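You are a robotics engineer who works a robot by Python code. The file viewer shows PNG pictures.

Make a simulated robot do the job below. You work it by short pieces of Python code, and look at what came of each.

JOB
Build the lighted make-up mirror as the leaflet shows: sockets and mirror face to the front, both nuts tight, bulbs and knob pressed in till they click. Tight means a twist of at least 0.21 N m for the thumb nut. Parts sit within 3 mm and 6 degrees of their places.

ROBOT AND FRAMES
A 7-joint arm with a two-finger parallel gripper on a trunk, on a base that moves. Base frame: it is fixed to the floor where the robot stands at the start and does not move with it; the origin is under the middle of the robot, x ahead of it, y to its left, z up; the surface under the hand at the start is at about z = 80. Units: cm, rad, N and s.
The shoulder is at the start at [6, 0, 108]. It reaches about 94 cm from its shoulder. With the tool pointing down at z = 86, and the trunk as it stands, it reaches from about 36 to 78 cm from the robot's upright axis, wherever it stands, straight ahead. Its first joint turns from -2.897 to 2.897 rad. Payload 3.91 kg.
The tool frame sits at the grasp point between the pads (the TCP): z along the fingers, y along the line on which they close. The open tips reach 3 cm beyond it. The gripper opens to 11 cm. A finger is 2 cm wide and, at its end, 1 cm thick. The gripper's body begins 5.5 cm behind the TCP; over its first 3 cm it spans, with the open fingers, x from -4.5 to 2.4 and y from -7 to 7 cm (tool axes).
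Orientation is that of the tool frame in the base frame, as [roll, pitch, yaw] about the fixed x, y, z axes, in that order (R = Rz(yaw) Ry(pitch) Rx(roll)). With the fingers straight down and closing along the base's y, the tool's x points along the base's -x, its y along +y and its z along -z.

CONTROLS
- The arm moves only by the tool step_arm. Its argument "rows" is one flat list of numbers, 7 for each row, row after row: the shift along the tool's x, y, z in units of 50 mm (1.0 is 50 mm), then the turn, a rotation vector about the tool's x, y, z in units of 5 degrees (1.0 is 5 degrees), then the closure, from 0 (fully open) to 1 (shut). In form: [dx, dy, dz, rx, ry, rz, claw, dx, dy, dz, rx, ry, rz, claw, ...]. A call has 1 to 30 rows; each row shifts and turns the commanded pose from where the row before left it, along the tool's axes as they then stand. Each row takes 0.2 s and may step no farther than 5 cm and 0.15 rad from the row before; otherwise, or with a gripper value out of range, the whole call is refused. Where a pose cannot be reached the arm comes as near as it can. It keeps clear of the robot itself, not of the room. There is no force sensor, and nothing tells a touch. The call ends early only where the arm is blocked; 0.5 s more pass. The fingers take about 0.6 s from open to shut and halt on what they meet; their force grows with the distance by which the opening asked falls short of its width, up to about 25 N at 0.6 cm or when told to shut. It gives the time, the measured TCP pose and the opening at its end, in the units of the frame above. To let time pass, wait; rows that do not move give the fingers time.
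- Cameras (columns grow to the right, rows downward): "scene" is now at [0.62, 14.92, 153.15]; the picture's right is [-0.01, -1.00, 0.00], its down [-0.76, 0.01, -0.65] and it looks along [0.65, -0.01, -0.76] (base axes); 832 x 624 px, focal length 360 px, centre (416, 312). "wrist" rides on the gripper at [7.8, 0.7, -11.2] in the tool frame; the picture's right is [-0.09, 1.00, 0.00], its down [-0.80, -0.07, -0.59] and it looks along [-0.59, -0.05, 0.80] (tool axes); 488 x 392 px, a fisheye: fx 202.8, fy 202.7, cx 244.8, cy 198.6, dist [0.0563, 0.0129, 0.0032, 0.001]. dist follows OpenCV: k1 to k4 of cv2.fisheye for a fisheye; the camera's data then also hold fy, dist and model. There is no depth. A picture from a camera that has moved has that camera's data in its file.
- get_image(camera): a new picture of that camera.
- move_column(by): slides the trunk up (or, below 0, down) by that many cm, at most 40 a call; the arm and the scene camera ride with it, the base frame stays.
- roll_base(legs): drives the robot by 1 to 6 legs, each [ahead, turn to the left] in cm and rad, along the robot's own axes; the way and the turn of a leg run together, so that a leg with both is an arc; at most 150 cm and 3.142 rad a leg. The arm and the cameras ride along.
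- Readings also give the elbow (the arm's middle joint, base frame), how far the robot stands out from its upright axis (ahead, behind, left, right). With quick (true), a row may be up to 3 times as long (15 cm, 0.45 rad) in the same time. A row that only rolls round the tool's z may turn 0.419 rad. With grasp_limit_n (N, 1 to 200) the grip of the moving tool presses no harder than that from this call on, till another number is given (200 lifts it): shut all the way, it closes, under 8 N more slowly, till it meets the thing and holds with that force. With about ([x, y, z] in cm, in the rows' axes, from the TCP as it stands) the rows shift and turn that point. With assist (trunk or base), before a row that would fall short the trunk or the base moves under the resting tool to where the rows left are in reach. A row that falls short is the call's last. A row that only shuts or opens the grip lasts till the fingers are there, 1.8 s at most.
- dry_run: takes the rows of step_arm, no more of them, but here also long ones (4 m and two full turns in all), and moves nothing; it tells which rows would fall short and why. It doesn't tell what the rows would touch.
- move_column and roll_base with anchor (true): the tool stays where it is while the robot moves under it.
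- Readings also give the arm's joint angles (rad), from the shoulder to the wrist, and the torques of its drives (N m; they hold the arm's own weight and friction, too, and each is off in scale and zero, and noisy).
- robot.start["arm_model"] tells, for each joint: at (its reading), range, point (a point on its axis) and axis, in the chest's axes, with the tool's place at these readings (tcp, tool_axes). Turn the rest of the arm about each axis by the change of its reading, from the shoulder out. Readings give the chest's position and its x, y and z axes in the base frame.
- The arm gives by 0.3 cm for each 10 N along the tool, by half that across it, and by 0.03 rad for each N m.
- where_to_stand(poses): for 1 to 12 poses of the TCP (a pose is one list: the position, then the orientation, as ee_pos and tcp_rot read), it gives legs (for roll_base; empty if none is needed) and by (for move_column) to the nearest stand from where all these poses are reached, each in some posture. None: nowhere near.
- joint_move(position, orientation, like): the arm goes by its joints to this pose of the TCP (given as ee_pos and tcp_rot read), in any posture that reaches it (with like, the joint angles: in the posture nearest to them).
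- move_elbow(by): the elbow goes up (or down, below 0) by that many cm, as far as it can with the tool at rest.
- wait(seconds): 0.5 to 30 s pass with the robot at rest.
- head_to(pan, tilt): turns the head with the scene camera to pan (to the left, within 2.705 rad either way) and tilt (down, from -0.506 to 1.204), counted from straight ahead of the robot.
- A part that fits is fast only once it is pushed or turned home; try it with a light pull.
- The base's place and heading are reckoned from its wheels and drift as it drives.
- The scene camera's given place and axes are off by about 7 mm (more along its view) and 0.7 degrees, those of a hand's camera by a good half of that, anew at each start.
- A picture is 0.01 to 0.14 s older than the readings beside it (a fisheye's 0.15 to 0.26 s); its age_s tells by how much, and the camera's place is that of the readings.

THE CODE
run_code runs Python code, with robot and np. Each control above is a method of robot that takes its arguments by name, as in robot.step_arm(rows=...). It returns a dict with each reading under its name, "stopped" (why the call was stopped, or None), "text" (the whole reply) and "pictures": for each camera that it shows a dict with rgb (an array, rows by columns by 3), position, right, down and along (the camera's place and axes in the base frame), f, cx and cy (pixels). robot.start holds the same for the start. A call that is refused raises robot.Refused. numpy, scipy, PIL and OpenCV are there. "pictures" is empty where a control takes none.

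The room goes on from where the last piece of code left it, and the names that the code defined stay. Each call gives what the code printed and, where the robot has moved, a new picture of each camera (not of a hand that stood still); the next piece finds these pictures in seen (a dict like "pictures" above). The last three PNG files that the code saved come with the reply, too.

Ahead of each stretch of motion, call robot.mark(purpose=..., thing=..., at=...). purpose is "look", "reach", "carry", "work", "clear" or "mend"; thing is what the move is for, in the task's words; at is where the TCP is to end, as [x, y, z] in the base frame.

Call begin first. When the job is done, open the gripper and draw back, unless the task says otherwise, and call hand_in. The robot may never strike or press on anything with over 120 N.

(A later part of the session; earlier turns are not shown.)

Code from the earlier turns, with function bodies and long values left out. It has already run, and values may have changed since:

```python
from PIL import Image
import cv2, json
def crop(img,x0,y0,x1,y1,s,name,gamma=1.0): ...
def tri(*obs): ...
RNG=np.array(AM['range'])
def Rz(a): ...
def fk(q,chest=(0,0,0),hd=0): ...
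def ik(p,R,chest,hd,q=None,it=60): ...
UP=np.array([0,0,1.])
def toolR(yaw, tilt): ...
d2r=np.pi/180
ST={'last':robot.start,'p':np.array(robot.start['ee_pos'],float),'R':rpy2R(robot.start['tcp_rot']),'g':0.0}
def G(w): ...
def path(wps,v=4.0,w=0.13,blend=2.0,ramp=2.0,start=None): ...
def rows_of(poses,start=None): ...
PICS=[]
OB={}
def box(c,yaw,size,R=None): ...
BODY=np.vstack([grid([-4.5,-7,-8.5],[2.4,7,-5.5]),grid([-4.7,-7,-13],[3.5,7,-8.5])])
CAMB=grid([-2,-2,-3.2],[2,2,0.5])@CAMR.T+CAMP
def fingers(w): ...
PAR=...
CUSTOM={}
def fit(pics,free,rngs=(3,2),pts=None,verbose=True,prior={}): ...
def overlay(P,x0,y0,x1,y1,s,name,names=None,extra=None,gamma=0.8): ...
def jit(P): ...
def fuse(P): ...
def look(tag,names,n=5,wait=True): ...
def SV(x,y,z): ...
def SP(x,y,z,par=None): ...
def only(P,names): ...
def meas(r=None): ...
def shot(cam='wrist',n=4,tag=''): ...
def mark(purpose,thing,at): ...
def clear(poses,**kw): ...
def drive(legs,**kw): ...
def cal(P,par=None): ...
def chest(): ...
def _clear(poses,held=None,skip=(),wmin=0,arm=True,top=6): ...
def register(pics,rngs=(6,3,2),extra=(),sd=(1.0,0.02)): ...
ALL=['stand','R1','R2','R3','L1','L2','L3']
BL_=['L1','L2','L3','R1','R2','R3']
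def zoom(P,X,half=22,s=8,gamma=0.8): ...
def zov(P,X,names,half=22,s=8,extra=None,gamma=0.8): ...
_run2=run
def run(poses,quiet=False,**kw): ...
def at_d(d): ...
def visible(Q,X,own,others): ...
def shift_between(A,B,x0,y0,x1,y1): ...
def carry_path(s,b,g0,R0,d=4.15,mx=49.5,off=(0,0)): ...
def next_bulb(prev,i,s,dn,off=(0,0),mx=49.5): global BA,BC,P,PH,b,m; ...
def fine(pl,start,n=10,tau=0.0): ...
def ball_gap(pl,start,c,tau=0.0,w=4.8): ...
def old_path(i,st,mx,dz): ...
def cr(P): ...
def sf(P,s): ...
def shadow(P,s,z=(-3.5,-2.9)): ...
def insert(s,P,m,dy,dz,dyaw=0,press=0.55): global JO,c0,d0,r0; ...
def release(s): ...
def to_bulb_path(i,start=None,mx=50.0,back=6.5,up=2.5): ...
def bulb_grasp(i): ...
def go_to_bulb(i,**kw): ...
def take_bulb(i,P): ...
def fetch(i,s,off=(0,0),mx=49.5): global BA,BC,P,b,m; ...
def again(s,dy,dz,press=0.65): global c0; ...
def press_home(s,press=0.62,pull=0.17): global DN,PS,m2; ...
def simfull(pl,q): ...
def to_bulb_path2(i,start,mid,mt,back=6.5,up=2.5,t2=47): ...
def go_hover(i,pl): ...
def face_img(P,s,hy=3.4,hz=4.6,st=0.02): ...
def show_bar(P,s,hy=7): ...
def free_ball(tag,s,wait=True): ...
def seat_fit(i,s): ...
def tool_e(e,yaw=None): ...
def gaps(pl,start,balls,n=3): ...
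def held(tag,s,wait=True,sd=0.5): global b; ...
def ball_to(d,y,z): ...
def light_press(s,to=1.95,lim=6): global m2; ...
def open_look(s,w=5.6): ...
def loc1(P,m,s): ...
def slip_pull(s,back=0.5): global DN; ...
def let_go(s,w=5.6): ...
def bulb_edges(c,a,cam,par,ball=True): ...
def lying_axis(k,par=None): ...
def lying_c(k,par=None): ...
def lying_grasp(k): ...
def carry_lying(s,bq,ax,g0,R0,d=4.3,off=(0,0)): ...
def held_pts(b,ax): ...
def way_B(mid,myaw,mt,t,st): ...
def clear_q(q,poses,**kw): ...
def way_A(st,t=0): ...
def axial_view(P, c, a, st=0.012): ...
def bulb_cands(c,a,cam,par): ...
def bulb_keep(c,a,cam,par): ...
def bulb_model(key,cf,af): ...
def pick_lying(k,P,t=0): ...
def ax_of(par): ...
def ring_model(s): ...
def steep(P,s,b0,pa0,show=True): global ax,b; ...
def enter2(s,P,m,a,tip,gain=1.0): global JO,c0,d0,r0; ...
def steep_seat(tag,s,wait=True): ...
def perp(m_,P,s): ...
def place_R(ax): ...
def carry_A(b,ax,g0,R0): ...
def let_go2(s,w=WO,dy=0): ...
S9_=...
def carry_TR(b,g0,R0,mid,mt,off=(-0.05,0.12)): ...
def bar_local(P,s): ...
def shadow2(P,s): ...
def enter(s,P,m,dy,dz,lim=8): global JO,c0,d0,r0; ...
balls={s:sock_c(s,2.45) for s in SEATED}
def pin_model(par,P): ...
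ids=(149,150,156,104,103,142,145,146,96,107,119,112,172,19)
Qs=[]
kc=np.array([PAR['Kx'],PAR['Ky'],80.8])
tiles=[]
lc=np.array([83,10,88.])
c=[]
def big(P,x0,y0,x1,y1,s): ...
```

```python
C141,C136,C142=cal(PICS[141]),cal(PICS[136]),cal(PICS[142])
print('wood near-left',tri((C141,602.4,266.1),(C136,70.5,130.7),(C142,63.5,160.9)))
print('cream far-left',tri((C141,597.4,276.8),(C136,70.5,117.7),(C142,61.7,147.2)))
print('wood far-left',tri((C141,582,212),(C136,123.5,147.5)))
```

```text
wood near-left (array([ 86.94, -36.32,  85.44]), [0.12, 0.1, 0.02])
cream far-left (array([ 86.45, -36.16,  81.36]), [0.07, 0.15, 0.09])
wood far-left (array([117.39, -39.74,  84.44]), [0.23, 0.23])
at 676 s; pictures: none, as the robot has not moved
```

```python
import inspect
P=shot('scene',4,'pre_knob')
from PIL import Image
im=Image.fromarray(np.clip(P['rgb'],0,255).astype(np.uint8)).resize((1664,1248),Image.LANCZOS);im.save('/tmp/sc.png')
print({k:v for k,v in ST['last'].items() if k not in('pictures','text')})
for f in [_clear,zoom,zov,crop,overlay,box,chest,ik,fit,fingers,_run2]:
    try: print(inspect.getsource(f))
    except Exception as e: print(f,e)
print(OB)
```

```text
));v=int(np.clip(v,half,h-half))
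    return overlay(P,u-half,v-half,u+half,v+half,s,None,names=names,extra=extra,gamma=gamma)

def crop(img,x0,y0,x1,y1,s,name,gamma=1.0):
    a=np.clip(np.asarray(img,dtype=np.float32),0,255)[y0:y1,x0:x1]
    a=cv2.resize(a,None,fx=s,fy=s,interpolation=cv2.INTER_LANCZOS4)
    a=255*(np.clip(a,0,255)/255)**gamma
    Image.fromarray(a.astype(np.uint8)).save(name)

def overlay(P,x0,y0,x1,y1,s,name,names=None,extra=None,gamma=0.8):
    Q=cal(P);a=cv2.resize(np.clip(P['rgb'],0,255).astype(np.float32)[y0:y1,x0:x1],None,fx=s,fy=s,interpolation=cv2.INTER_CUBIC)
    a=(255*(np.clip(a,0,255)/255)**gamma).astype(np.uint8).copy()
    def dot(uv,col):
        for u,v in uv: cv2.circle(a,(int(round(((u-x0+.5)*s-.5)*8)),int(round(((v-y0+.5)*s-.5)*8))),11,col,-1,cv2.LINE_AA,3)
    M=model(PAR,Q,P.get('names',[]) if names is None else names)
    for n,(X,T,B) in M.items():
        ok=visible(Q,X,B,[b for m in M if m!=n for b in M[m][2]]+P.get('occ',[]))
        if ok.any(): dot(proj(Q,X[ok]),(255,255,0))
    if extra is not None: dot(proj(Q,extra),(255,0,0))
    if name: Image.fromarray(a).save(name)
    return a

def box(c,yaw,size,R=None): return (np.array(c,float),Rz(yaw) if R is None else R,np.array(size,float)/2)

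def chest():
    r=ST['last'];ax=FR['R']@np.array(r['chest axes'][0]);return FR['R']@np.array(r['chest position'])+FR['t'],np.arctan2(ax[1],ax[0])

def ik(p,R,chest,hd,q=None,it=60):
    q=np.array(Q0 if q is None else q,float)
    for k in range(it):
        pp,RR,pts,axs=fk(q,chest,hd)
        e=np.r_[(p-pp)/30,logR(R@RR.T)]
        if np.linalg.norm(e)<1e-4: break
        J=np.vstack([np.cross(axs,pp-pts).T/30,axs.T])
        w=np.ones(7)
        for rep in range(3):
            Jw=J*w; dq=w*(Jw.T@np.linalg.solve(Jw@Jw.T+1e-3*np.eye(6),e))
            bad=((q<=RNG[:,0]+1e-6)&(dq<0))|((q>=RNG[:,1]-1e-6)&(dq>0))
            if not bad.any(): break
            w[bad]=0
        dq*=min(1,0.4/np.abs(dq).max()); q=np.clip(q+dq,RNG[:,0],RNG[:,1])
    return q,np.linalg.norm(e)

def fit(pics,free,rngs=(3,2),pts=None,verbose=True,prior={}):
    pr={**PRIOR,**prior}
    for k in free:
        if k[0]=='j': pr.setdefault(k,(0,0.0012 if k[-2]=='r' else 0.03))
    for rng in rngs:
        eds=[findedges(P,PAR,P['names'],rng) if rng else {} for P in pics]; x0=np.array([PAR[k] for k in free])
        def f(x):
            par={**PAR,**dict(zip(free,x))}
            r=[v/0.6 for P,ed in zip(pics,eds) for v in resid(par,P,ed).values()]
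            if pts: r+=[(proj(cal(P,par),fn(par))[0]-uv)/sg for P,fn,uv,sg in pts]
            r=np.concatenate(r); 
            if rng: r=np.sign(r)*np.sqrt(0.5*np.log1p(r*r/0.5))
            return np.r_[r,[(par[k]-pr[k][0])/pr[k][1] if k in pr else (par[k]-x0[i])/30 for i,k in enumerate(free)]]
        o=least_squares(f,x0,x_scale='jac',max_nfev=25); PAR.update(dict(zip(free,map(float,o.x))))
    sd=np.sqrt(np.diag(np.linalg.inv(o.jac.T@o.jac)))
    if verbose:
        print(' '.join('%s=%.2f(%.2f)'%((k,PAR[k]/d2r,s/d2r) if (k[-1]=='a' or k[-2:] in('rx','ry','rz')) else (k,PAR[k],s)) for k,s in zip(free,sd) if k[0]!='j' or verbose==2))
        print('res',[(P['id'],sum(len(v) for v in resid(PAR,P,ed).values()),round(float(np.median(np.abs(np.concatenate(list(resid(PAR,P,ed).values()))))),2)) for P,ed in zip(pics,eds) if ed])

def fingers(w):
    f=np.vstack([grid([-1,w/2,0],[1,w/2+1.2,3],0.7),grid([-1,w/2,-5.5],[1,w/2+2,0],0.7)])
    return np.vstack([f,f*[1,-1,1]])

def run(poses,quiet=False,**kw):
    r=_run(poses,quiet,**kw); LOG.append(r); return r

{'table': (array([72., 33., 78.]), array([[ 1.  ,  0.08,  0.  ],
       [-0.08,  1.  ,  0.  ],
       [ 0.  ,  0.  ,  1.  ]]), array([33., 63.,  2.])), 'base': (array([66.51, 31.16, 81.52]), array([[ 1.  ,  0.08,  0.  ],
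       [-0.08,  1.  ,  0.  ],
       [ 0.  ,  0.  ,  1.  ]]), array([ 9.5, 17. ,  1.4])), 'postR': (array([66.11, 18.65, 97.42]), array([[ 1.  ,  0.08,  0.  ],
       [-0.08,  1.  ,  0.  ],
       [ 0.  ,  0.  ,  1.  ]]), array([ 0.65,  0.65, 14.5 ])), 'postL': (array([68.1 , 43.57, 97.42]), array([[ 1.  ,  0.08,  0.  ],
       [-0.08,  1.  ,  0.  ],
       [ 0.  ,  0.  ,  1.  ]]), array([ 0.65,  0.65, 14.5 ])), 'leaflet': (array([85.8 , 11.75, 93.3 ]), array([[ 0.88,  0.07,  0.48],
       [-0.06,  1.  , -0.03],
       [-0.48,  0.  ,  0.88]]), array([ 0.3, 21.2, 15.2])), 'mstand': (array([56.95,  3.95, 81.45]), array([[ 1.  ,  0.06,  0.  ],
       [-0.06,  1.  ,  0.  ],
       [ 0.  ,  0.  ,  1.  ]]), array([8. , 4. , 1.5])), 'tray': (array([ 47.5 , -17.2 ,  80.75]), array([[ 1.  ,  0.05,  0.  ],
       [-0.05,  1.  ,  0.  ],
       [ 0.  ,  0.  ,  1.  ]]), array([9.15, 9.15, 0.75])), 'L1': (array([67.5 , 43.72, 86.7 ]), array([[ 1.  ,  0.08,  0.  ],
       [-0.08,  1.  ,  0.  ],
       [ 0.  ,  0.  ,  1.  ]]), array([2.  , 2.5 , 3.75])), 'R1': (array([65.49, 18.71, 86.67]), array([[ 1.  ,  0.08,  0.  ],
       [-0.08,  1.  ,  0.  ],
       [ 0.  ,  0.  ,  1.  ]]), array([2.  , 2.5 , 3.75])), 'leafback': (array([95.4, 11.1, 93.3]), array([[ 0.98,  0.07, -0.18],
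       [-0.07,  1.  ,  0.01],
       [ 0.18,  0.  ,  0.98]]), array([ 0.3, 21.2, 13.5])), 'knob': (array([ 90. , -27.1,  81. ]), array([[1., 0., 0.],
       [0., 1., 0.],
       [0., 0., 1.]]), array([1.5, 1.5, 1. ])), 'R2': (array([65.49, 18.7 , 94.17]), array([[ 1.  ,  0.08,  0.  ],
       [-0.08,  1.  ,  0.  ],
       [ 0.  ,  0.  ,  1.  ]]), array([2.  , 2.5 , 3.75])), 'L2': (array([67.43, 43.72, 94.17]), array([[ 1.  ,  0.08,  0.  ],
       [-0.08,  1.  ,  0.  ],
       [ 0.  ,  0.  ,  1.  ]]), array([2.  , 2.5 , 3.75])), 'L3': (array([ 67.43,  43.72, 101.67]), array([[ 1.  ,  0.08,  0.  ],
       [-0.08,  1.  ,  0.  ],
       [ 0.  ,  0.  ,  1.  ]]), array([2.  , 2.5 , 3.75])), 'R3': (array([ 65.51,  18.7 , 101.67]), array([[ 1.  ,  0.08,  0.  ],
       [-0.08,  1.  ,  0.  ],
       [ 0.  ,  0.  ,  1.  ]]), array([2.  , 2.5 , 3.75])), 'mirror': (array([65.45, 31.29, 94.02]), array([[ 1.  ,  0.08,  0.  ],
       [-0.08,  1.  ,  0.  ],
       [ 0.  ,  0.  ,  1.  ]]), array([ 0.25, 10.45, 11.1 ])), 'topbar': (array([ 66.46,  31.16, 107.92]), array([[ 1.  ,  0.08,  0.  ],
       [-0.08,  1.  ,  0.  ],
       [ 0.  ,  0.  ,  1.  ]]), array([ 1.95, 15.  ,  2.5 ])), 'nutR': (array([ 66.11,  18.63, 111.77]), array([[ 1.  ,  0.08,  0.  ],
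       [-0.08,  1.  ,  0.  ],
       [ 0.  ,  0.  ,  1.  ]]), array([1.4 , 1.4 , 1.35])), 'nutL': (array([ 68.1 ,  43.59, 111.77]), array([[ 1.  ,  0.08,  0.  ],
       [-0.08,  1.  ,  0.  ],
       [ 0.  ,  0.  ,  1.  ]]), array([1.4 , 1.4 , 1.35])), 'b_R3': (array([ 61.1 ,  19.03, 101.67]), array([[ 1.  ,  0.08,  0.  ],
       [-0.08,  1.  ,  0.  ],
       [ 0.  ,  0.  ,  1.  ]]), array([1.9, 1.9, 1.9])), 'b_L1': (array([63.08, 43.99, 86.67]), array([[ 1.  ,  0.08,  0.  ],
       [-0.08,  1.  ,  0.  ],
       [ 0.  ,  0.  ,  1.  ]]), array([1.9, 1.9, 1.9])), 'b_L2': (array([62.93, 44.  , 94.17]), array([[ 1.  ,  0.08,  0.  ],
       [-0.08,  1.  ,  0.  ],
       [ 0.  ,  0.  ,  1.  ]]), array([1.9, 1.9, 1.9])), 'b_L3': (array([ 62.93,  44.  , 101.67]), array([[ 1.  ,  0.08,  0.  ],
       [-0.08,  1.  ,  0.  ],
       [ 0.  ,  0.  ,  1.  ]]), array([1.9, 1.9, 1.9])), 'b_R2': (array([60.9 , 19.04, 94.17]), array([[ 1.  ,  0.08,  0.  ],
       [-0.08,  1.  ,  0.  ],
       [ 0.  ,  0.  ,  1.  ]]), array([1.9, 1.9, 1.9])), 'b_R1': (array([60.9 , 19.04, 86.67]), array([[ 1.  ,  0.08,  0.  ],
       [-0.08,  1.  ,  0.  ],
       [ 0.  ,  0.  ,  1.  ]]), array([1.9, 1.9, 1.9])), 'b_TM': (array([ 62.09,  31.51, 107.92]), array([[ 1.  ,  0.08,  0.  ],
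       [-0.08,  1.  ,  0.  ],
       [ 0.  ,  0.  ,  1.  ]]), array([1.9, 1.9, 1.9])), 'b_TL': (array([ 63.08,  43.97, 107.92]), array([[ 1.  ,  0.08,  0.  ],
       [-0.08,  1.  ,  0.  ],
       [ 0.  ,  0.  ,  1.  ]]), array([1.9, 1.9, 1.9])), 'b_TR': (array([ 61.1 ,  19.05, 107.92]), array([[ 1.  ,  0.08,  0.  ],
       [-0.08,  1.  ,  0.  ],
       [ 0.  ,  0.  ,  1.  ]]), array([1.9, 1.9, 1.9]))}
at 676 s; pictures: sc.png
```

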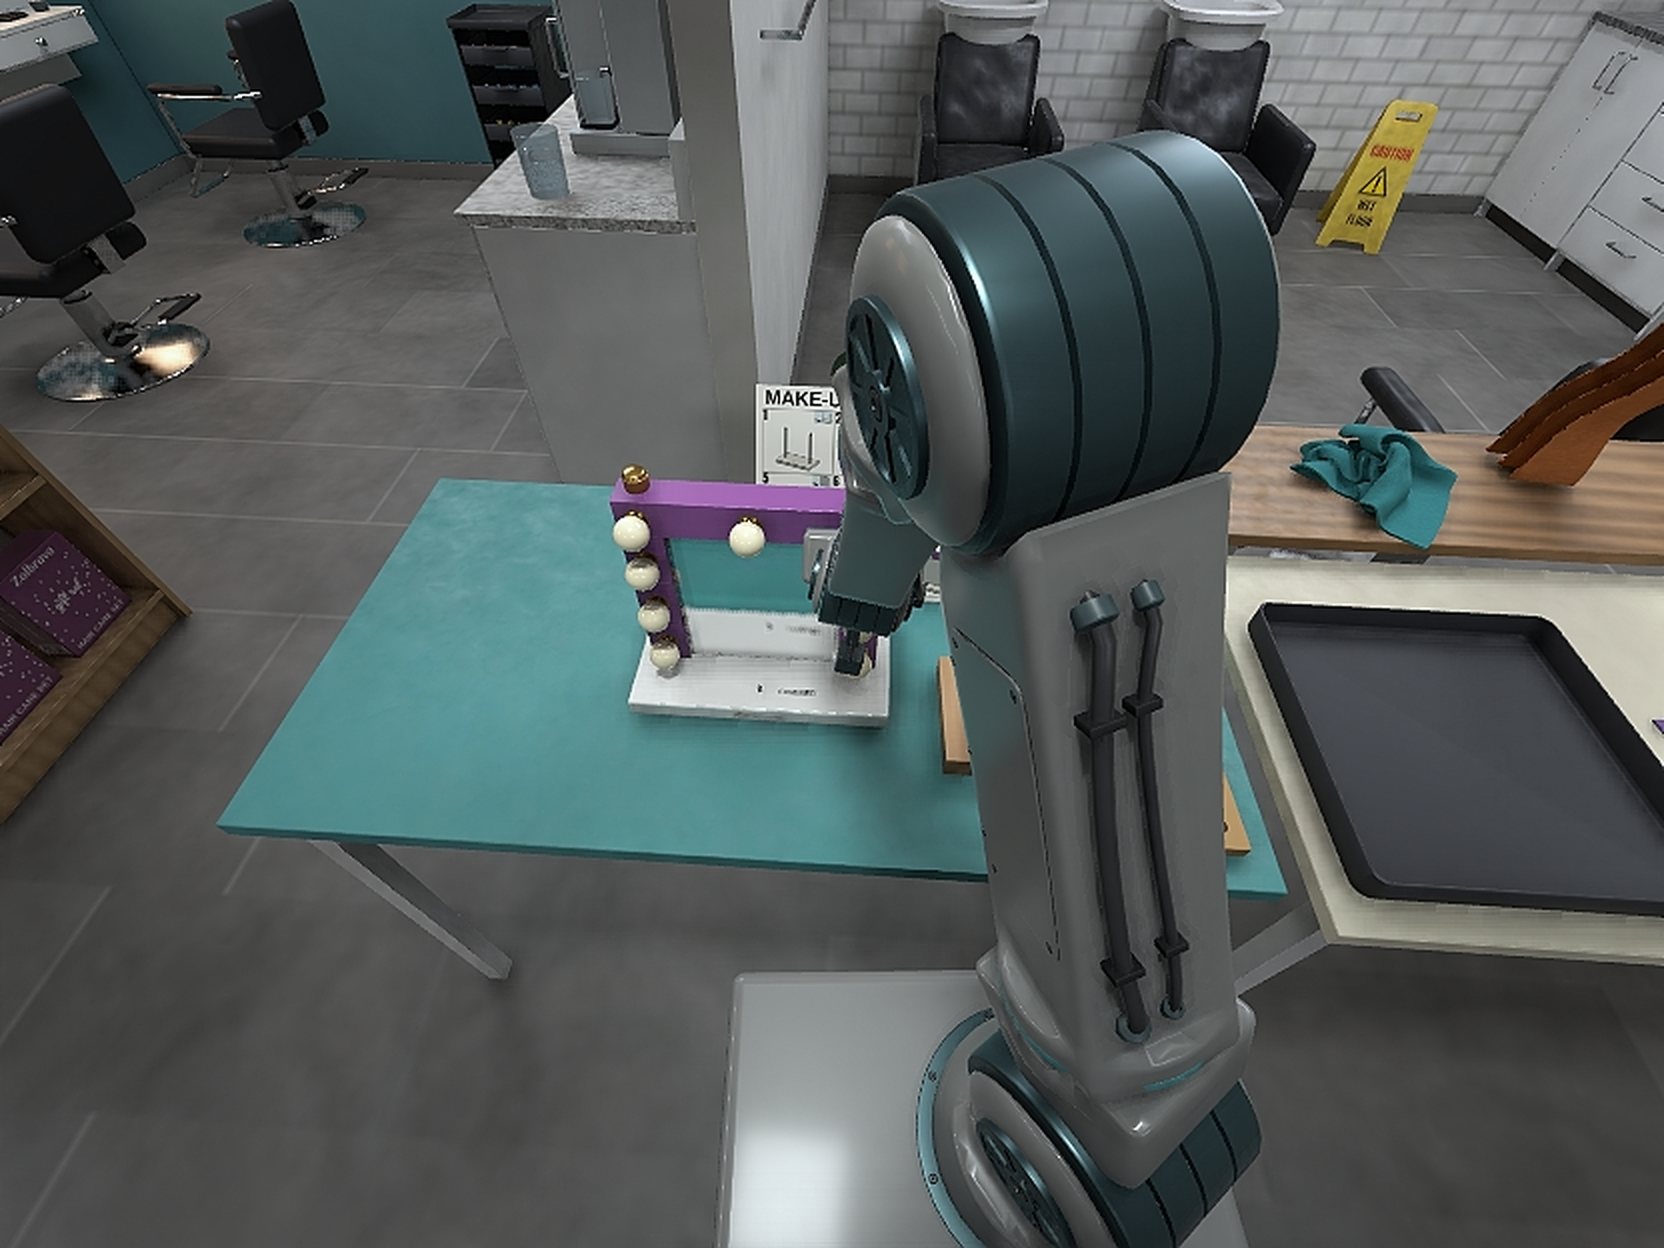

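```python
print({k:v for k,v in ST['last'].items() if k not in('pictures','text')})
print(RNG); print(BODY.min(0),BODY.max(0),CAMB.min(0),CAMB.max(0))
```

```text
{'stopped': None, 'clock': 675.7, 'ee_pos': [60.25, 18.62, 108.77], 'tcp_rot': [3.138, 0.963, 3.045], 'opening': 6.24, 'joint angles': [-0.59, 0.36, -0.284, 2.34, 0.555, -0.513, -0.175], 'joint torques': [-0.51, -13.56, -1.84, -5.15, -0.03, -0.88, -0.05], 'elbow': [24.85, 17.23, 150.36], 'trunk travel left (down, up)': [-60.5, 0.5], 'robot x, y, heading': [4.06, 9.06, -0.014], 'stands out': [59.3, 25.7, 25.8, 25.8], 'chest position': [4.03, 9.28, 116.02], 'chest axes': [[0.9999, -0.0165, 0.0], [0.0165, 0.9999, -0.0001], [0.0, 0.0001, 1.0]], 'head pan, tilt': [-0.01, 0.866]}
[[-2.86  2.86]
 [-1.47  2.06]
 [-2.57  2.57]
 [ 0.03  2.57]
 [-2.86  2.86]
 [-2.01  2.01]
 [-3.    3.  ]]
[ -4.7  -7.  -13. ] [ 3.5  7.  -5.5] [  5.72  -1.4  -14.91] [11.46  3.06 -9.56]
at 676 s; pictures: none, as the robot has not moved
```

```python
OB['wood']=box((86.9+15,-38.0-30,83.4),-0.11,(30,60,4)); 
c=np.array([86.9,-36.3,83.4]);Rw=Rz(-0.111);OB['wood']=(c+Rw@[15.4,-30,0],Rw,np.array([15.4,30,2.]))
c=np.array([86.5,-36.2,79.4]);Rw=Rz(-0.08);OB['cream']=(c+Rw@[-25,-30,0],Rw,np.array([25,30,2.]))
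ch,hd=chest();q0=np.array(ST['last']['joint angles']);print(ch,hd,fk(q0,ch,hd)[2])
KN=np.array([PAR['Kx'],PAR['Ky'],PAR['zt']]);PIN=SP(PAR['px'],PAR['py'],0);print(KN,PIN)
def kpose(base,yaw,tilt,low=0.35,xo=0.15):
    # TCP so that the lowest finger corner is `low` above the knob's foot, and the knob's axis crosses the pad's end edge at x=xo
    R=toolR(yaw,tilt);corner=R@[1,0,3];e=R@[xo,0,3]
    return np.array([base[0]-e[0],base[1]-e[1],base[2]+low-corner[2]]),R
for tilt in(25,30,35):
  for d in(6,8,10,12,14):
    for dz in(0,-10):
        c2=ch+[d,0,dz];yaw=np.arctan2(KN[1]-c2[1],KN[0]-c2[0]-6)
        p,R=kpose(KN,yaw,tilt*d2r);q,e=ik(p,R,c2,hd,[-0.5,1.0,0,0.8,0,0.5,0],it=200)
        print(tilt,d,dz,round(yaw/d2r),np.round(q,2),round(e,4))
```

```text
[  4.23   9.02 116.11] -0.00520615489510474 [[ 10.23   8.97 100.12]
 [ 10.23   8.97 116.12]
 [ 13.57  11.19 126.78]
 [ 24.8   17.35 150.4 ]
 [ 32.95  19.16 142.05]
 [ 43.55  20.43 120.77]
 [ 49.28  19.98 116.77]]
[ 90.01 -27.17  79.94] [59.88 31.68 82.92]
25 6 0 -26 [ 0.44  1.7  -0.09  0.13  0.1   0.87 -0.01] 0.0119
25 6 -10 -26 [ 0.43  1.38 -0.09  0.52  0.1   0.81 -0.03] 0.0001
25 8 0 -27 [ 0.45  1.48 -0.05  0.6   0.07  0.63 -0.02] 0.0
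25 8 -10 -27 [ 0.43  1.27 -0.08  0.75  0.1   0.69 -0.04] 0.0
25 10 0 -27 [ 0.46  1.39 -0.03  0.8   0.05  0.52 -0.03] 0.0
25 10 -10 -27 [ 0.45  1.2  -0.06  0.91  0.09  0.6  -0.05] 0.0
25 12 0 -28 [ 0.47  1.33 -0.03  0.94  0.05  0.44 -0.03] 0.0
25 12 -10 -28 [ 0.46  1.14 -0.06  1.04  0.09  0.53 -0.05] 0.0
25 14 0 -29 [ 0.49  1.27 -0.02  1.06  0.04  0.37 -0.02] 0.0001
25 14 -10 -29 [ 0.47  1.08 -0.05  1.15  0.08  0.47 -0.05] 0.0
30 6 0 -26 [ 0.44  1.5  -0.03  0.58  0.04  0.54 -0.02] 0.0001
30 6 -10 -26 [ 0.43  1.28 -0.06  0.75  0.08  0.59 -0.04] 0.0001
30 8 0 -27 [ 0.45  1.41 -0.02  0.78  0.03  0.42 -0.01] 0.0
30 8 -10 -27 [ 0.44  1.21 -0.04  0.91  0.07  0.5  -0.04] 0.0
30 10 0 -27 [ 0.47  1.34 -0.01  0.93  0.02  0.34 -0.01] 0.0001
30 10 -10 -27 [ 0.46  1.15 -0.04  1.04  0.06  0.43 -0.04] 0.0
30 12 0 -28 [ 0.48  1.29 -0.    1.05  0.    0.27 -0.  ] 0.0001
30 12 -10 -28 [ 0.47  1.1  -0.03  1.15  0.06  0.37 -0.04] 0.0
30 14 0 -29 [ 0.5   1.25  0.    1.16 -0.02  0.21  0.01] 0.0
30 14 -10 -29 [ 0.49  1.05 -0.02  1.25  0.04  0.32 -0.03] 0.0
35 6 0 -26 [ 0.45  1.44 -0.    0.76  0.    0.34 -0.  ] 0.0
35 6 -10 -26 [ 0.44  1.23 -0.03  0.9   0.05  0.41 -0.03] 0.0
35 8 0 -27 [ 0.46  1.37  0.    0.91 -0.01  0.25  0.01] 0.0
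35 8 -10 -27 [ 0.45  1.17 -0.02  1.03  0.04  0.33 -0.02] 0.0
35 10 0 -27 [ 0.48  1.32  0.01  1.04 -0.03  0.18  0.02] 0.0
35 10 -10 -27 [ 0.47  1.12 -0.01  1.14  0.02  0.27 -0.02] 0.0
35 12 0 -28 [ 0.49  1.27  0.01  1.15 -0.05  0.12  0.04] 0.0
35 12 -10 -28 [ 0.48  1.07 -0.    1.24  0.01  0.22 -0.  ] 0.0
35 14 0 -29 [ 0.5   1.23  0.01  1.24 -0.07  0.06  0.07] 0.0
35 14 -10 -29 [ 0.5   1.03  0.    1.34 -0.02  0.16  0.02] 0.0
at 676 s; pictures: none, as the robot has not moved
```

```python
TK=30*d2r;YK=-24*d2r
pK,RK=kpose(KN,YK,TK);print(pK)
p0,R0=ST['p'].copy(),ST['R'].copy();gO=G(6.2)
pV=pK-RK[:,2]*8.0+[0,0,0.5]      # view point after the roll
pA=pV-[8,0,0]
wps=[(p0+SV(-2.6,0,0.9),R0,gO,0.6),(p0+SV(-6.5,0,2.5),tool_e(42),gO),(np.array([54.5,6,110]),toolR(-12*d2r,40*d2r),gO),(np.array([66,-14,99]),toolR(-22*d2r,32*d2r),G(5.5)),(pA,RK,G(5.0))]
pl=path(wps);st=(p0,R0,ST['g'])
print(len(pl),pA,pV)
print({k:v for k,v in gaps(pl,st,balls).items() if min(v)<6})
print(simfull(pl,q0)[1:]);clear(pl,skip=('b_TR',),top=8)
r=robot.dry_run(rows=[float(x) for x in rows_of(pl).ravel()]);print(r['text'])
print(np.round(simfull(pl,q0)[0][::2],2))
```

```text
[ 88.76 -26.61  83.39]
19 [ 77.11 -24.98  90.82] [ 85.11 -24.98  90.82]
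{'R3': (8.9, 3.77), 'TM': (6.88, 5.67), 'TR': (4.91, 1.18)}
(np.float64(6.521204425963823e-05), array([2.16, 0.93, 2.12, 0.11, 2.03, 1.49, 2.52]), np.float64(0.22078520998368317))
19 rows; nearest: 0.8 fing-topbar@0 | 2.2 fing-R3@0 | 2.9 fing-mirror@0 | 3.1 fing-b_R3@0 | 3.5 fing-nutR@0 | 3.6 fing-postR@0 | 5.5 fing-b_TM@0 | 5.9 body-b_TM@0 ; arm (13.9, 'wrist', 'b_TM', 0)
   ik end [ 0.48  1.13  0.02  1.16  0.04  0.33 -0.1   0.  ] worst err 0.0 margin [2.16 0.93 2.12 0.11 2.03 1.49 2.52] elbow [ 42.03  -7.89 128.85]
every row is in reach
[[-0.59  0.36 -0.28  2.34  0.56 -0.51 -0.18]
 [-0.64  0.3  -0.3   2.39  0.62 -0.49 -0.23]
 [-0.7   0.16 -0.41  2.45  0.83 -0.32 -0.48]
 [-0.51  0.15 -0.45  2.44  0.63 -0.19 -0.4 ]
 [-0.1   0.25 -0.22  2.36  0.27 -0.13 -0.13]
 [ 0.18  0.4  -0.06  2.21  0.12 -0.1  -0.06]
 [ 0.33  0.56 -0.    2.02  0.07 -0.04 -0.06]
 [ 0.41  0.73  0.01  1.8   0.05  0.06 -0.07]
 [ 0.46  0.92  0.02  1.52  0.04  0.17 -0.09]
 [ 0.48  1.1   0.02  1.22  0.04  0.3  -0.1 ]]
at 676 s; pictures: scene, wrist
```

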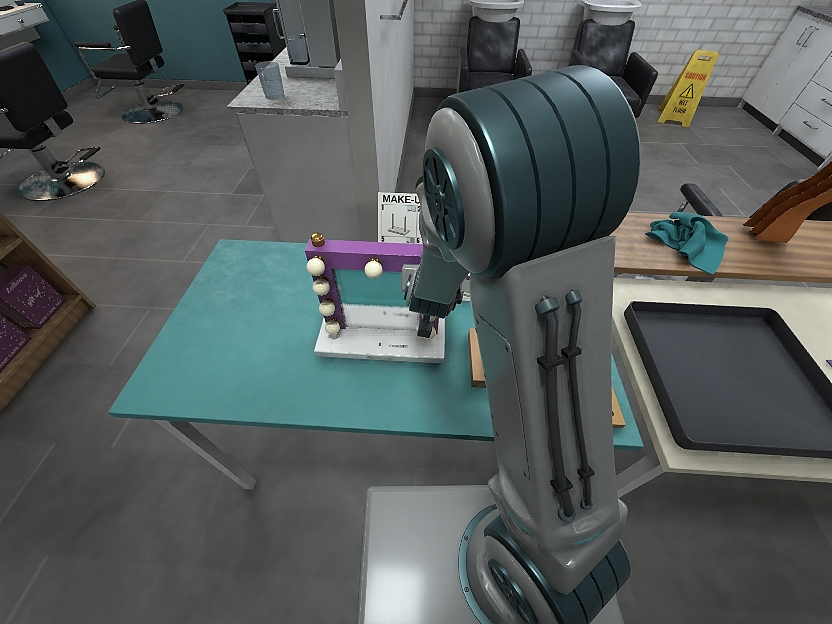

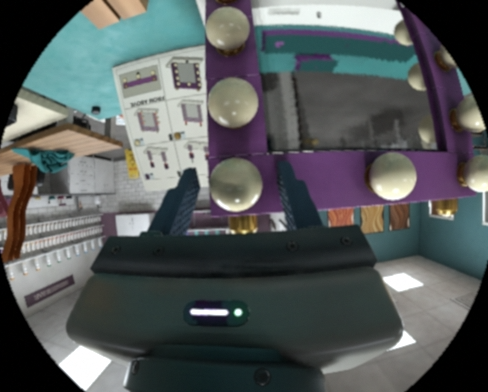

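```python
fl=fine(pl,st,5,tau=0.3)
gm=min(np.linalg.norm(fingers(6.2)@R.T+p-balls['TR'],axis=1).min()-1.88 for p,R,g in fl[:45]);print('gap with lag',gm)
assert gm>0.9
mark('reach','knob',pA)
r=run(pl,grasp_limit_n=25)
```

```text
gap with lag 1.1262048175742514
t 680.0 stopped None pos [ 77.03 -25.11  90.95] err [-0.08 -0.13  0.13] rot err deg [-0.1   0.21 -0.41] open 5.04 
   q [0.469, 1.129, -0.009, 1.159, 0.101, 0.335, -0.14] tau [-0.35, -27.43, -0.99, -7.13, 0.14, -0.57, 0.04] chest [4.05, 9.27, 116.02] elbow [41.89, -7.34, 128.62]
at 680 s; pictures: scene, wrist
```

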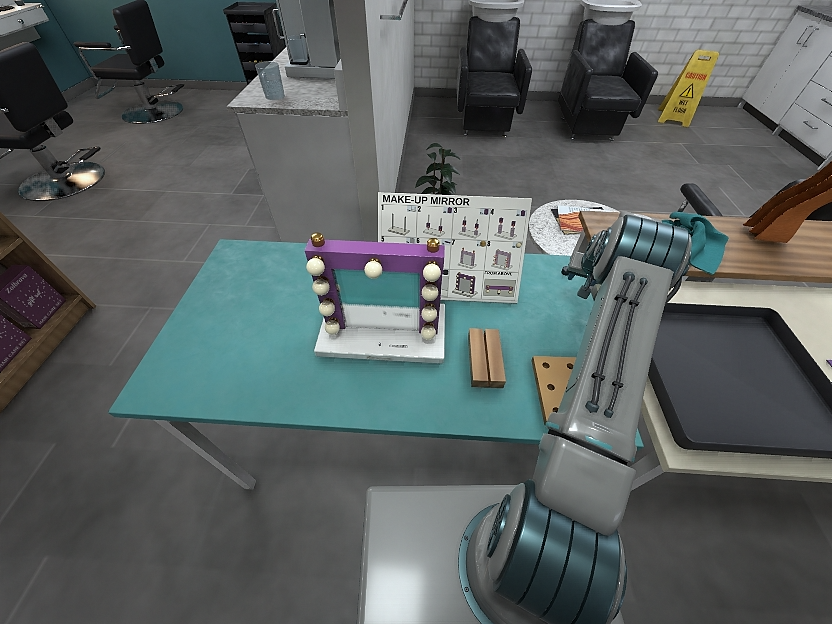

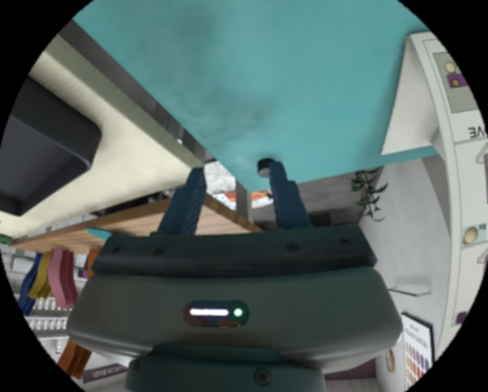

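```python
print(ALL,BL_)
Sa=fuse(shot('scene',4,'k_a'));Wa=fuse(shot('wrist',4,'k_a'));print(Sa['id'],Wa['id'])
mark('reach','knob',pV)
drive([[8,0]])
Sb=fuse(shot('scene',4,'k_b'));Wb=look('k_b',['K'],wait=False);print(Sb['id'],Wb['id'],chest())
Wa['names']=['K']
a=np.hstack([zov(Wa,KN+[0,0,.8],['K'],30,8),zov(Wb,KN+[0,0,.8],['K'],30,8),zoom(Wb,KN+[0,0,.8],30,8,0.55)]);Image.fromarray(a).save('/tmp/k.png')
```

```text
['stand', 'R1', 'R2', 'R3', 'L1', 'L2', 'L3', 'Q'] ['L1', 'L2', 'L3', 'R1', 'R2', 'R3']
188 189
clock: 681.6
ee_pos: [84.5, -25.82, 90.76]
tcp_rot: [-3.138, 0.523, 2.706]
opening: 5.04
joint angles: [0.468, 1.129, -0.009, 1.161, 0.101, 0.332, -0.14]
joint torques: [-0.27, -27.01, -0.44, -7.21, 0.05, -0.5, -0.06]
elbow: [49.86, -7.69, 129.14]
trunk travel left (down, up): [-60.5, 0.5]
robot x, y, heading: [11.86, 9.24, -0.013]
stands out: [76.6, 25.0, 25.8, 38.6]
chest position: [12.07, 9.15, 115.88]
chest axes: [[0.9999, -0.0157, -0.0002], [0.0157, 0.9999, 0.0], [0.0002, 0.0, 1.0]]
head pan, tilt: [-0.01, 0.866]
t 682.1 stopped None pos [ 85.1  -25.13  90.86] err [-0.07 -0.22  0.18] rot err deg [-0.15  0.1  -0.43] open 5.04 
   q [0.468, 1.127, -0.01, 1.161, 0.101, 0.332, -0.14] tau [-0.47, -26.79, -0.69, -7.5, 0.05, -0.56, -0.05] chest [12.06, 9.15, 115.88] elbow [49.86, -7.69, 129.14]
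190 191 (array([ 12.26,   8.98, 115.97]), np.float64(-0.003806364623095835))
191 cm/px 0.117;
at 682 s; pictures: scene, wrist, k.png
```

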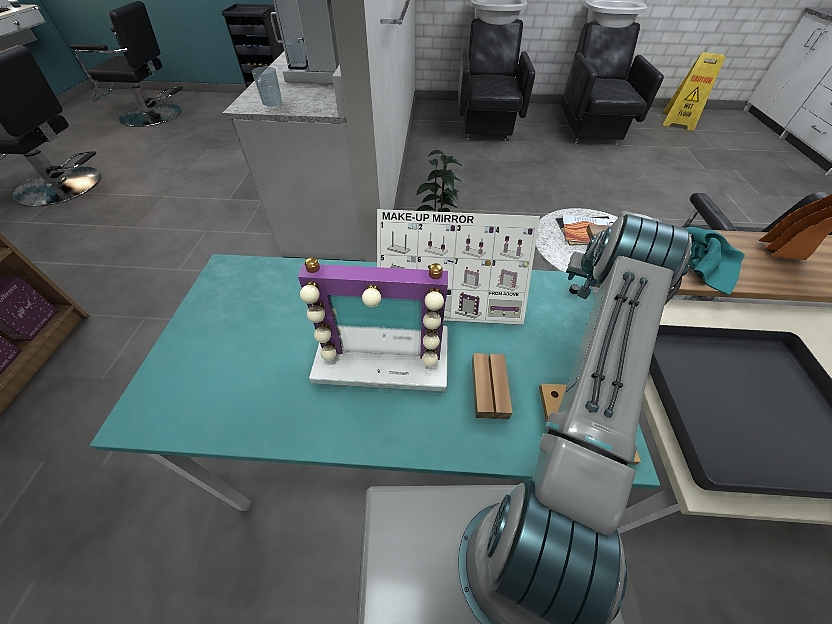

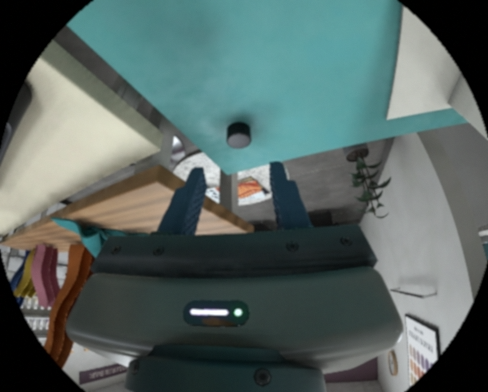

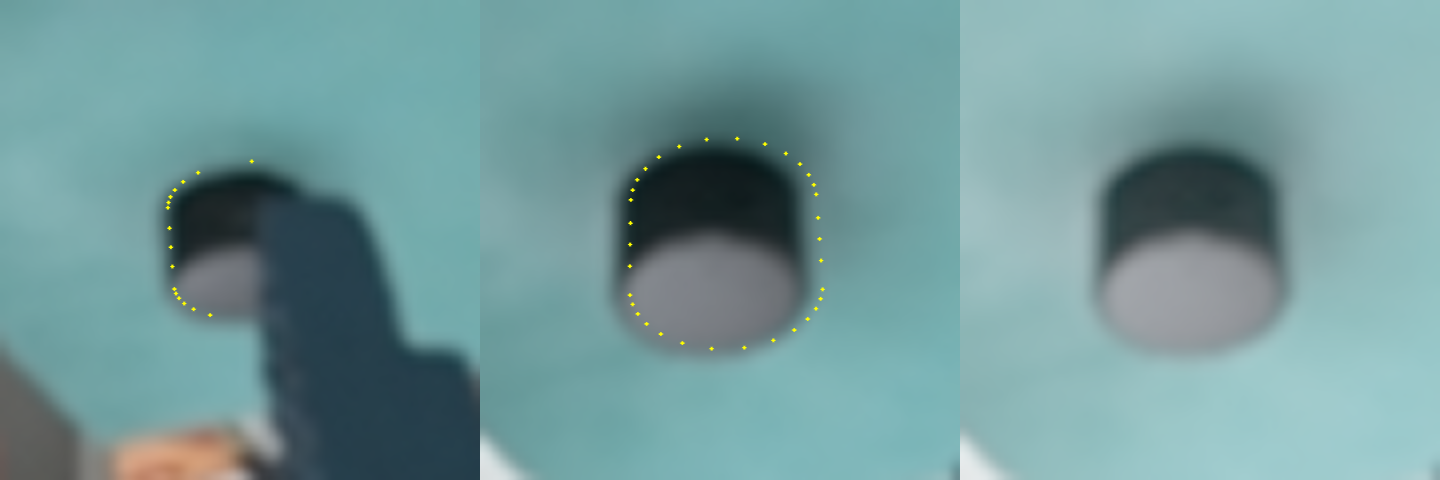

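```python
print([ (k,PICS[k].get('tag'),PICS[k].get('names')) for k in (list(PICS.keys())[-12:] if isinstance(PICS,dict) else range(len(PICS)-12,len(PICS)))])
print(list(CUSTOM.keys()))
Sa['names']=ALL;Sb['names']=ALL
fit([Sa],jit(Sa),rngs=(3,2),verbose=2)
register([Sb],rngs=(4,3,2))
print(chest(),ST['p'],meas()[0])
a=overlay(Sb,280,240,480,410,6,'/tmp/o.png')
```

```text
[(180, 'TL free', ['stand', 'R1', 'R2', 'R3', 'L1', 'L2', 'L3', 'Q']), (181, 'hover u2', ['u2']), (182, '8 bulbs', None), (183, 'at u2', ['hU']), (184, 'front of TR', ['stand', 'R1', 'R2', 'R3', 'L1', 'L2', 'L3', 'Q']), (185, 'TR pressed', ['stand', 'R1', 'R2', 'R3', 'L1', 'L2', 'L3', 'Q']), (186, 'TR free', ['stand', 'R1', 'R2', 'R3', 'L1', 'L2', 'L3', 'Q']), (187, 'pre_knob', None), (188, 'k_a', None), (189, 'k_a', ['K']), (190, 'k_b', None), (191, 'k_b', ['K'])]
['h1', 'L1', 'h2', 'R1', 'u0', 'u1', 'u2', 'u3', 'u4', 'u5', 'u6', 'u7', 'u8', 'h3', 'R2', 'h4', 'L2', 'h5', 'L3', 'h6', 'R3', 'M', 'hM', 'tL', 'tR', 'hT', 'Q', 'N1', 'N2', 'K', 'Qt', 'hU', 'wR1', 'wR2', 'wR3', 'wL1', 'wL2', 'wL3', 'wTR', 'wTM', 'wTL', 'fA', 'fB', 'hS', 'kTM', 'kTL', 'kTR', 'pin']
j188x=0.00(0.03) j188y=0.01(0.03) j188z=-0.00(0.03) j188rx=0.01(0.04) j188ry=0.01(0.02) j188rz=0.03(0.04)
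res [(188, 367, 0.26)]
fx=0.06(0.11) fy=0.18(0.09) fa=0.12(0.13) fz=0.00(0.03)
res [(190, 357, 0.26)]
(array([ 12.33,   9.05, 115.97]), np.float64(-0.0017262856263077146)) [ 85.31 -24.69  90.68] [ 85.24 -24.91  90.86]
at 682 s; pictures: o.png
```

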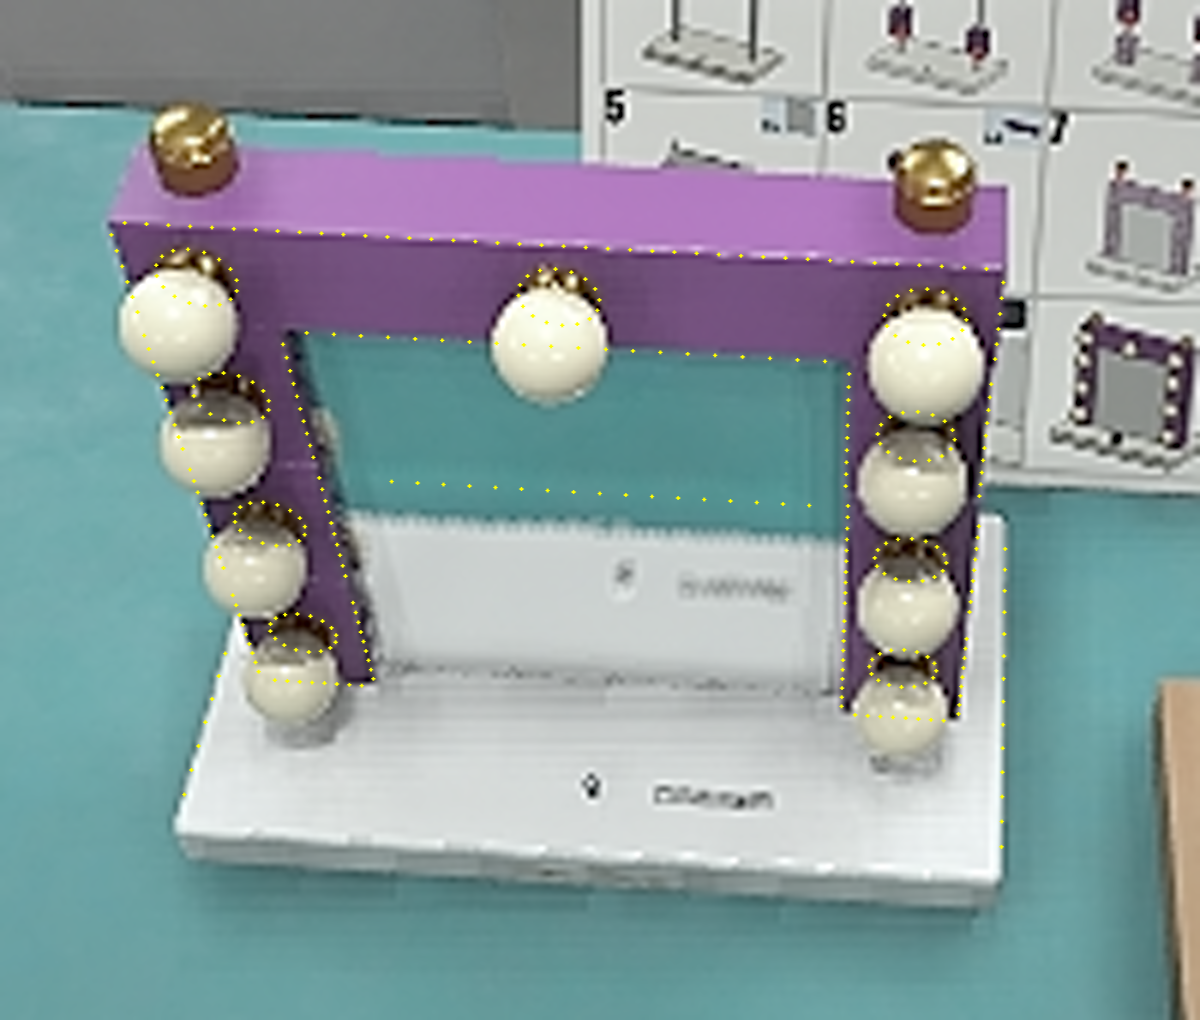

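```python
Wb=look('k_b2',['K'],wait=False)
fit([Wb],['Kx','Ky','Kr','Kh'],rngs=(5,3,2,2))
KN=np.array([PAR['Kx'],PAR['Ky'],PAR['zt']]);print(KN)
a=np.hstack([zov(Wa,KN+[0,0,.8],['K'],24,10),zov(Wb,KN+[0,0,.8],['K'],24,10,extra=[KN+[PAR['Kr']*np.cos(t),PAR['Kr']*np.sin(t),PAR['Kh']] for t in np.linspace(0,6.28,24)])]);Image.fromarray(a).save('/tmp/k.png')
```

```text
Kx=90.20(0.05) Ky=-27.20(0.03) Kr=1.37(0.03) Kh=1.71(0.08)
res [(192, 34, 0.16)]
[ 90.2  -27.2   79.94]
at 682 s; pictures: k.png
```

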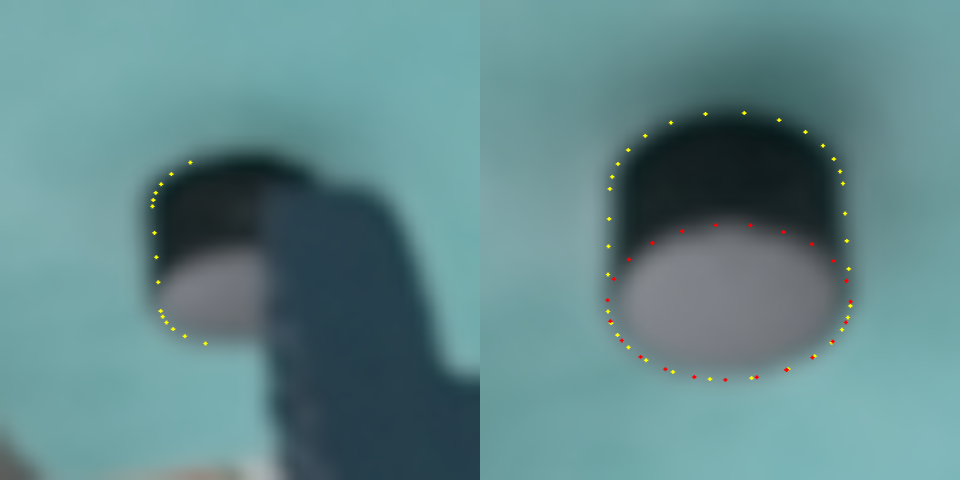

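```python
ch,hd=chest();q0=np.array(ST['last']['joint angles'])
pK,RK=kpose(KN,YK,TK,low=0.45,xo=0.35);print(pK)
pl=path([(pK-RK[:,2]*2.0+[0,0,0.3],RK,G(4.8),0.8),(pK,RK,G(4.4),0.35)],blend=1.5)
clear(pl,top=6);print(simfull(pl,q0)[1:])
mark('reach','knob',pK)
r=run(pl)
Wc=look('at knob',['K'])
K0=(PAR['Kx'],PAR['Ky']);fit([Wc],['Kx','Ky','Kr','Kh'],rngs=(4,3,2))
KN=np.array([PAR['Kx'],PAR['Ky'],PAR['zt']]);p,R=meas();print('knob foot in tool',R.T@(KN-p),'want',RK.T@(np.r_[K0,PAR['zt']]-pK),'low corner',(p+R@[1,0,3])[2]-PAR['zt'])
tips=np.array([p+R@[x,s*ST['last']['opening']/2,z] for s in(-1,1) for x,z in[(-1,3),(1,3),(1,2),(1,1),(-1,2),(-1,1)]])
Image.fromarray(zov(Wc,KN+[0,0,.8],['K'],55,8,extra=tips)).save('/tmp/k.png')
```

```text
[ 89.11 -26.71  83.49]
6 rows; nearest: 0.2 fing-knob@5 | 0.4 fing-table@5 | 5.5 body-wood@5 | 5.5 fing-wood@4 | 6.1 fing-cream@5 | 6.3 body-knob@5 ; arm (8.8, 'wrist', 'leaflet', 5)
   ik end [ 0.47  1.42 -0.02  0.76  0.1   0.44 -0.13  0.  ] worst err 0.0 margin [2.39 0.64 2.55 0.72 2.76 1.56 2.86] elbow [ 52.33  -8.22 118.06]
(np.float64(6.923299818509895e-05), array([2.39, 0.64, 2.55, 0.72, 2.76, 1.56, 2.86]), np.float64(0.11592449045037356))
t 683.7 stopped None pos [ 89.14 -26.89  83.75] err [ 0.03 -0.18  0.26] rot err deg [ 0.01  0.35 -0.21] open 4.44 
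   q [0.464, 1.415, -0.024, 0.756, 0.099, 0.456, -0.12] tau [-0.5, -29.02, -0.78, -7.46, 0.11, -0.56, -0.06] chest [12.07, 9.14, 115.88] elbow [51.67, -8.83, 117.93]
Kx=90.31(0.04) Ky=-27.20(0.02) Kr=1.38(0.02) Kh=1.76(0.04)
res [(193, 34, 0.17)]
knob foot in tool [0.85 0.2  3.95] want [0.74 0.   3.67] low corner 0.7505007743472873
at 684 s; pictures: scene, wrist, k.png
```

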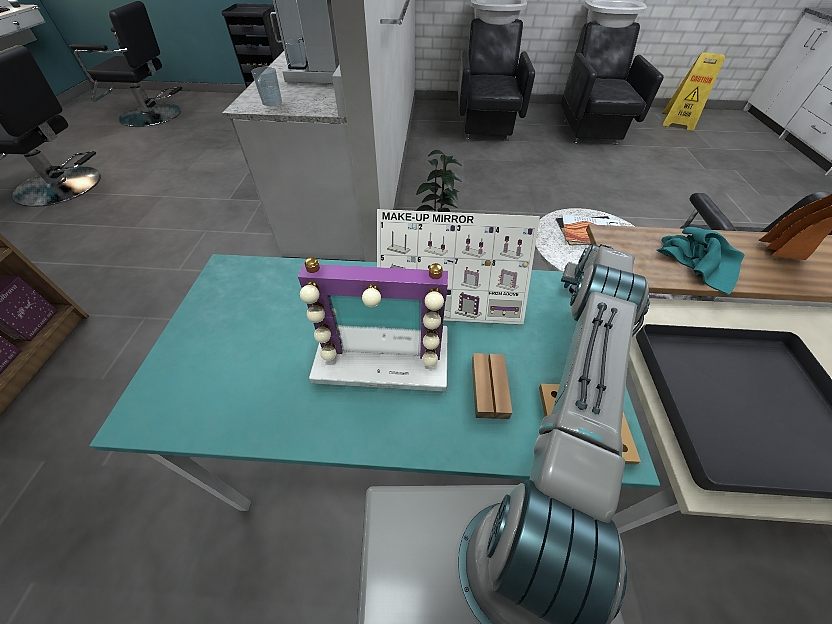

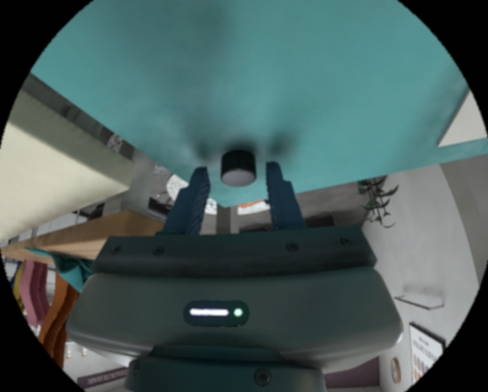

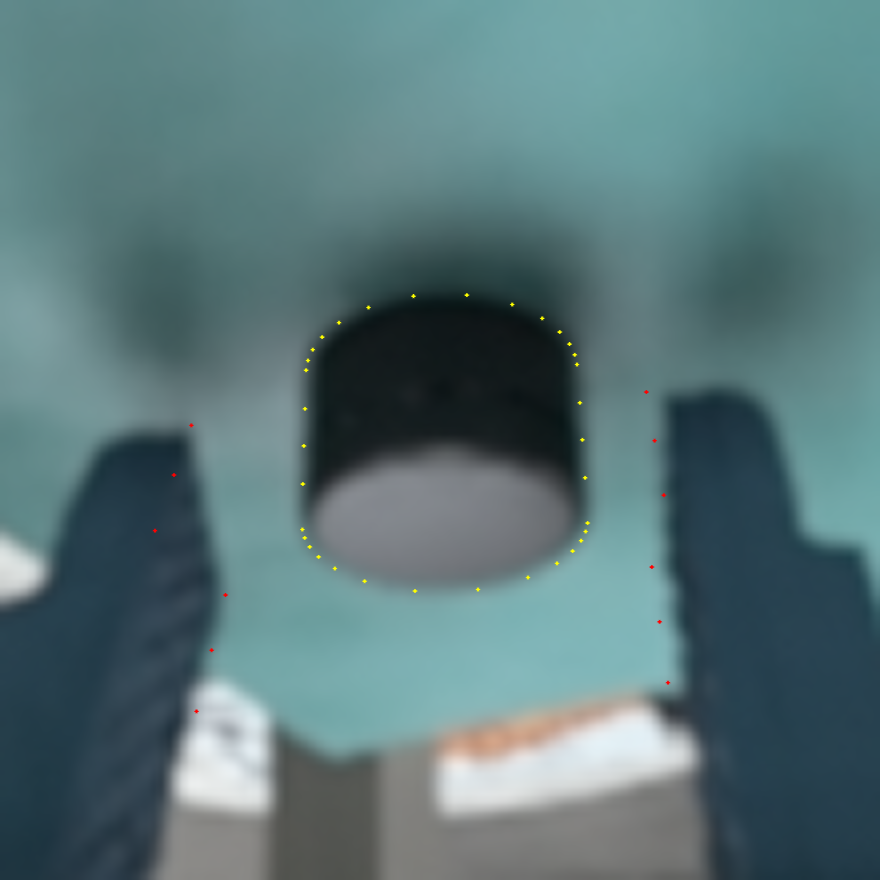

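```python
pg=ST['p']+[0.03,0,-0.36]+RK[:,1]*0.15
mark('reach','knob',pg)
r=run([(pg,RK,G(4.0)),(pg,RK,G(3.6)),(pg,RK,1.0),(pg,RK,1.0)],grasp_limit_n=20)
Wd=look('knob gripped',['K'])
fit([Wd],['Kx','Ky','Kr','Kh'],rngs=(4,3,2))
KN=np.array([PAR['Kx'],PAR['Ky'],PAR['zt']]);p,R=meas();print(ST['last']['opening'],'knob foot in tool',R.T@(KN-p),'axis',R.T@UP,'low corner',(p+R@[1,0,3])[2]-PAR['zt'])
Image.fromarray(np.hstack([zov(Wd,KN+[0,0,.8],['K'],40,8),zoom(Wd,KN+[0,0,.8],40,8,0.5)])).save('/tmp/k.png')
```

```text
t 685.6 stopped None pos [ 89.25 -26.68  83.38] err [ 0.05 -0.11  0.25] rot err deg [ 0.01  0.35 -0.21] open 2.65 
   q [0.463, 1.424, -0.024, 0.747, 0.099, 0.454, -0.119] tau [-0.54, -28.26, -0.92, -8.12, 0.03, -0.4, -0.04] chest [12.06, 9.15, 115.88] elbow [52.19, -8.49, 118.23]
Kx=90.26(0.10) Ky=-27.07(0.05) Kr=1.34(0.08) Kh=1.77(0.10)
res [(194, 13, 0.03)]
2.7 knob foot in tool [0.77 0.06 3.52] axis [-0.5  -0.   -0.87] low corner 0.34050077434729076
194 cm/px 0.078;
at 686 s; pictures: scene, wrist, k.png
```

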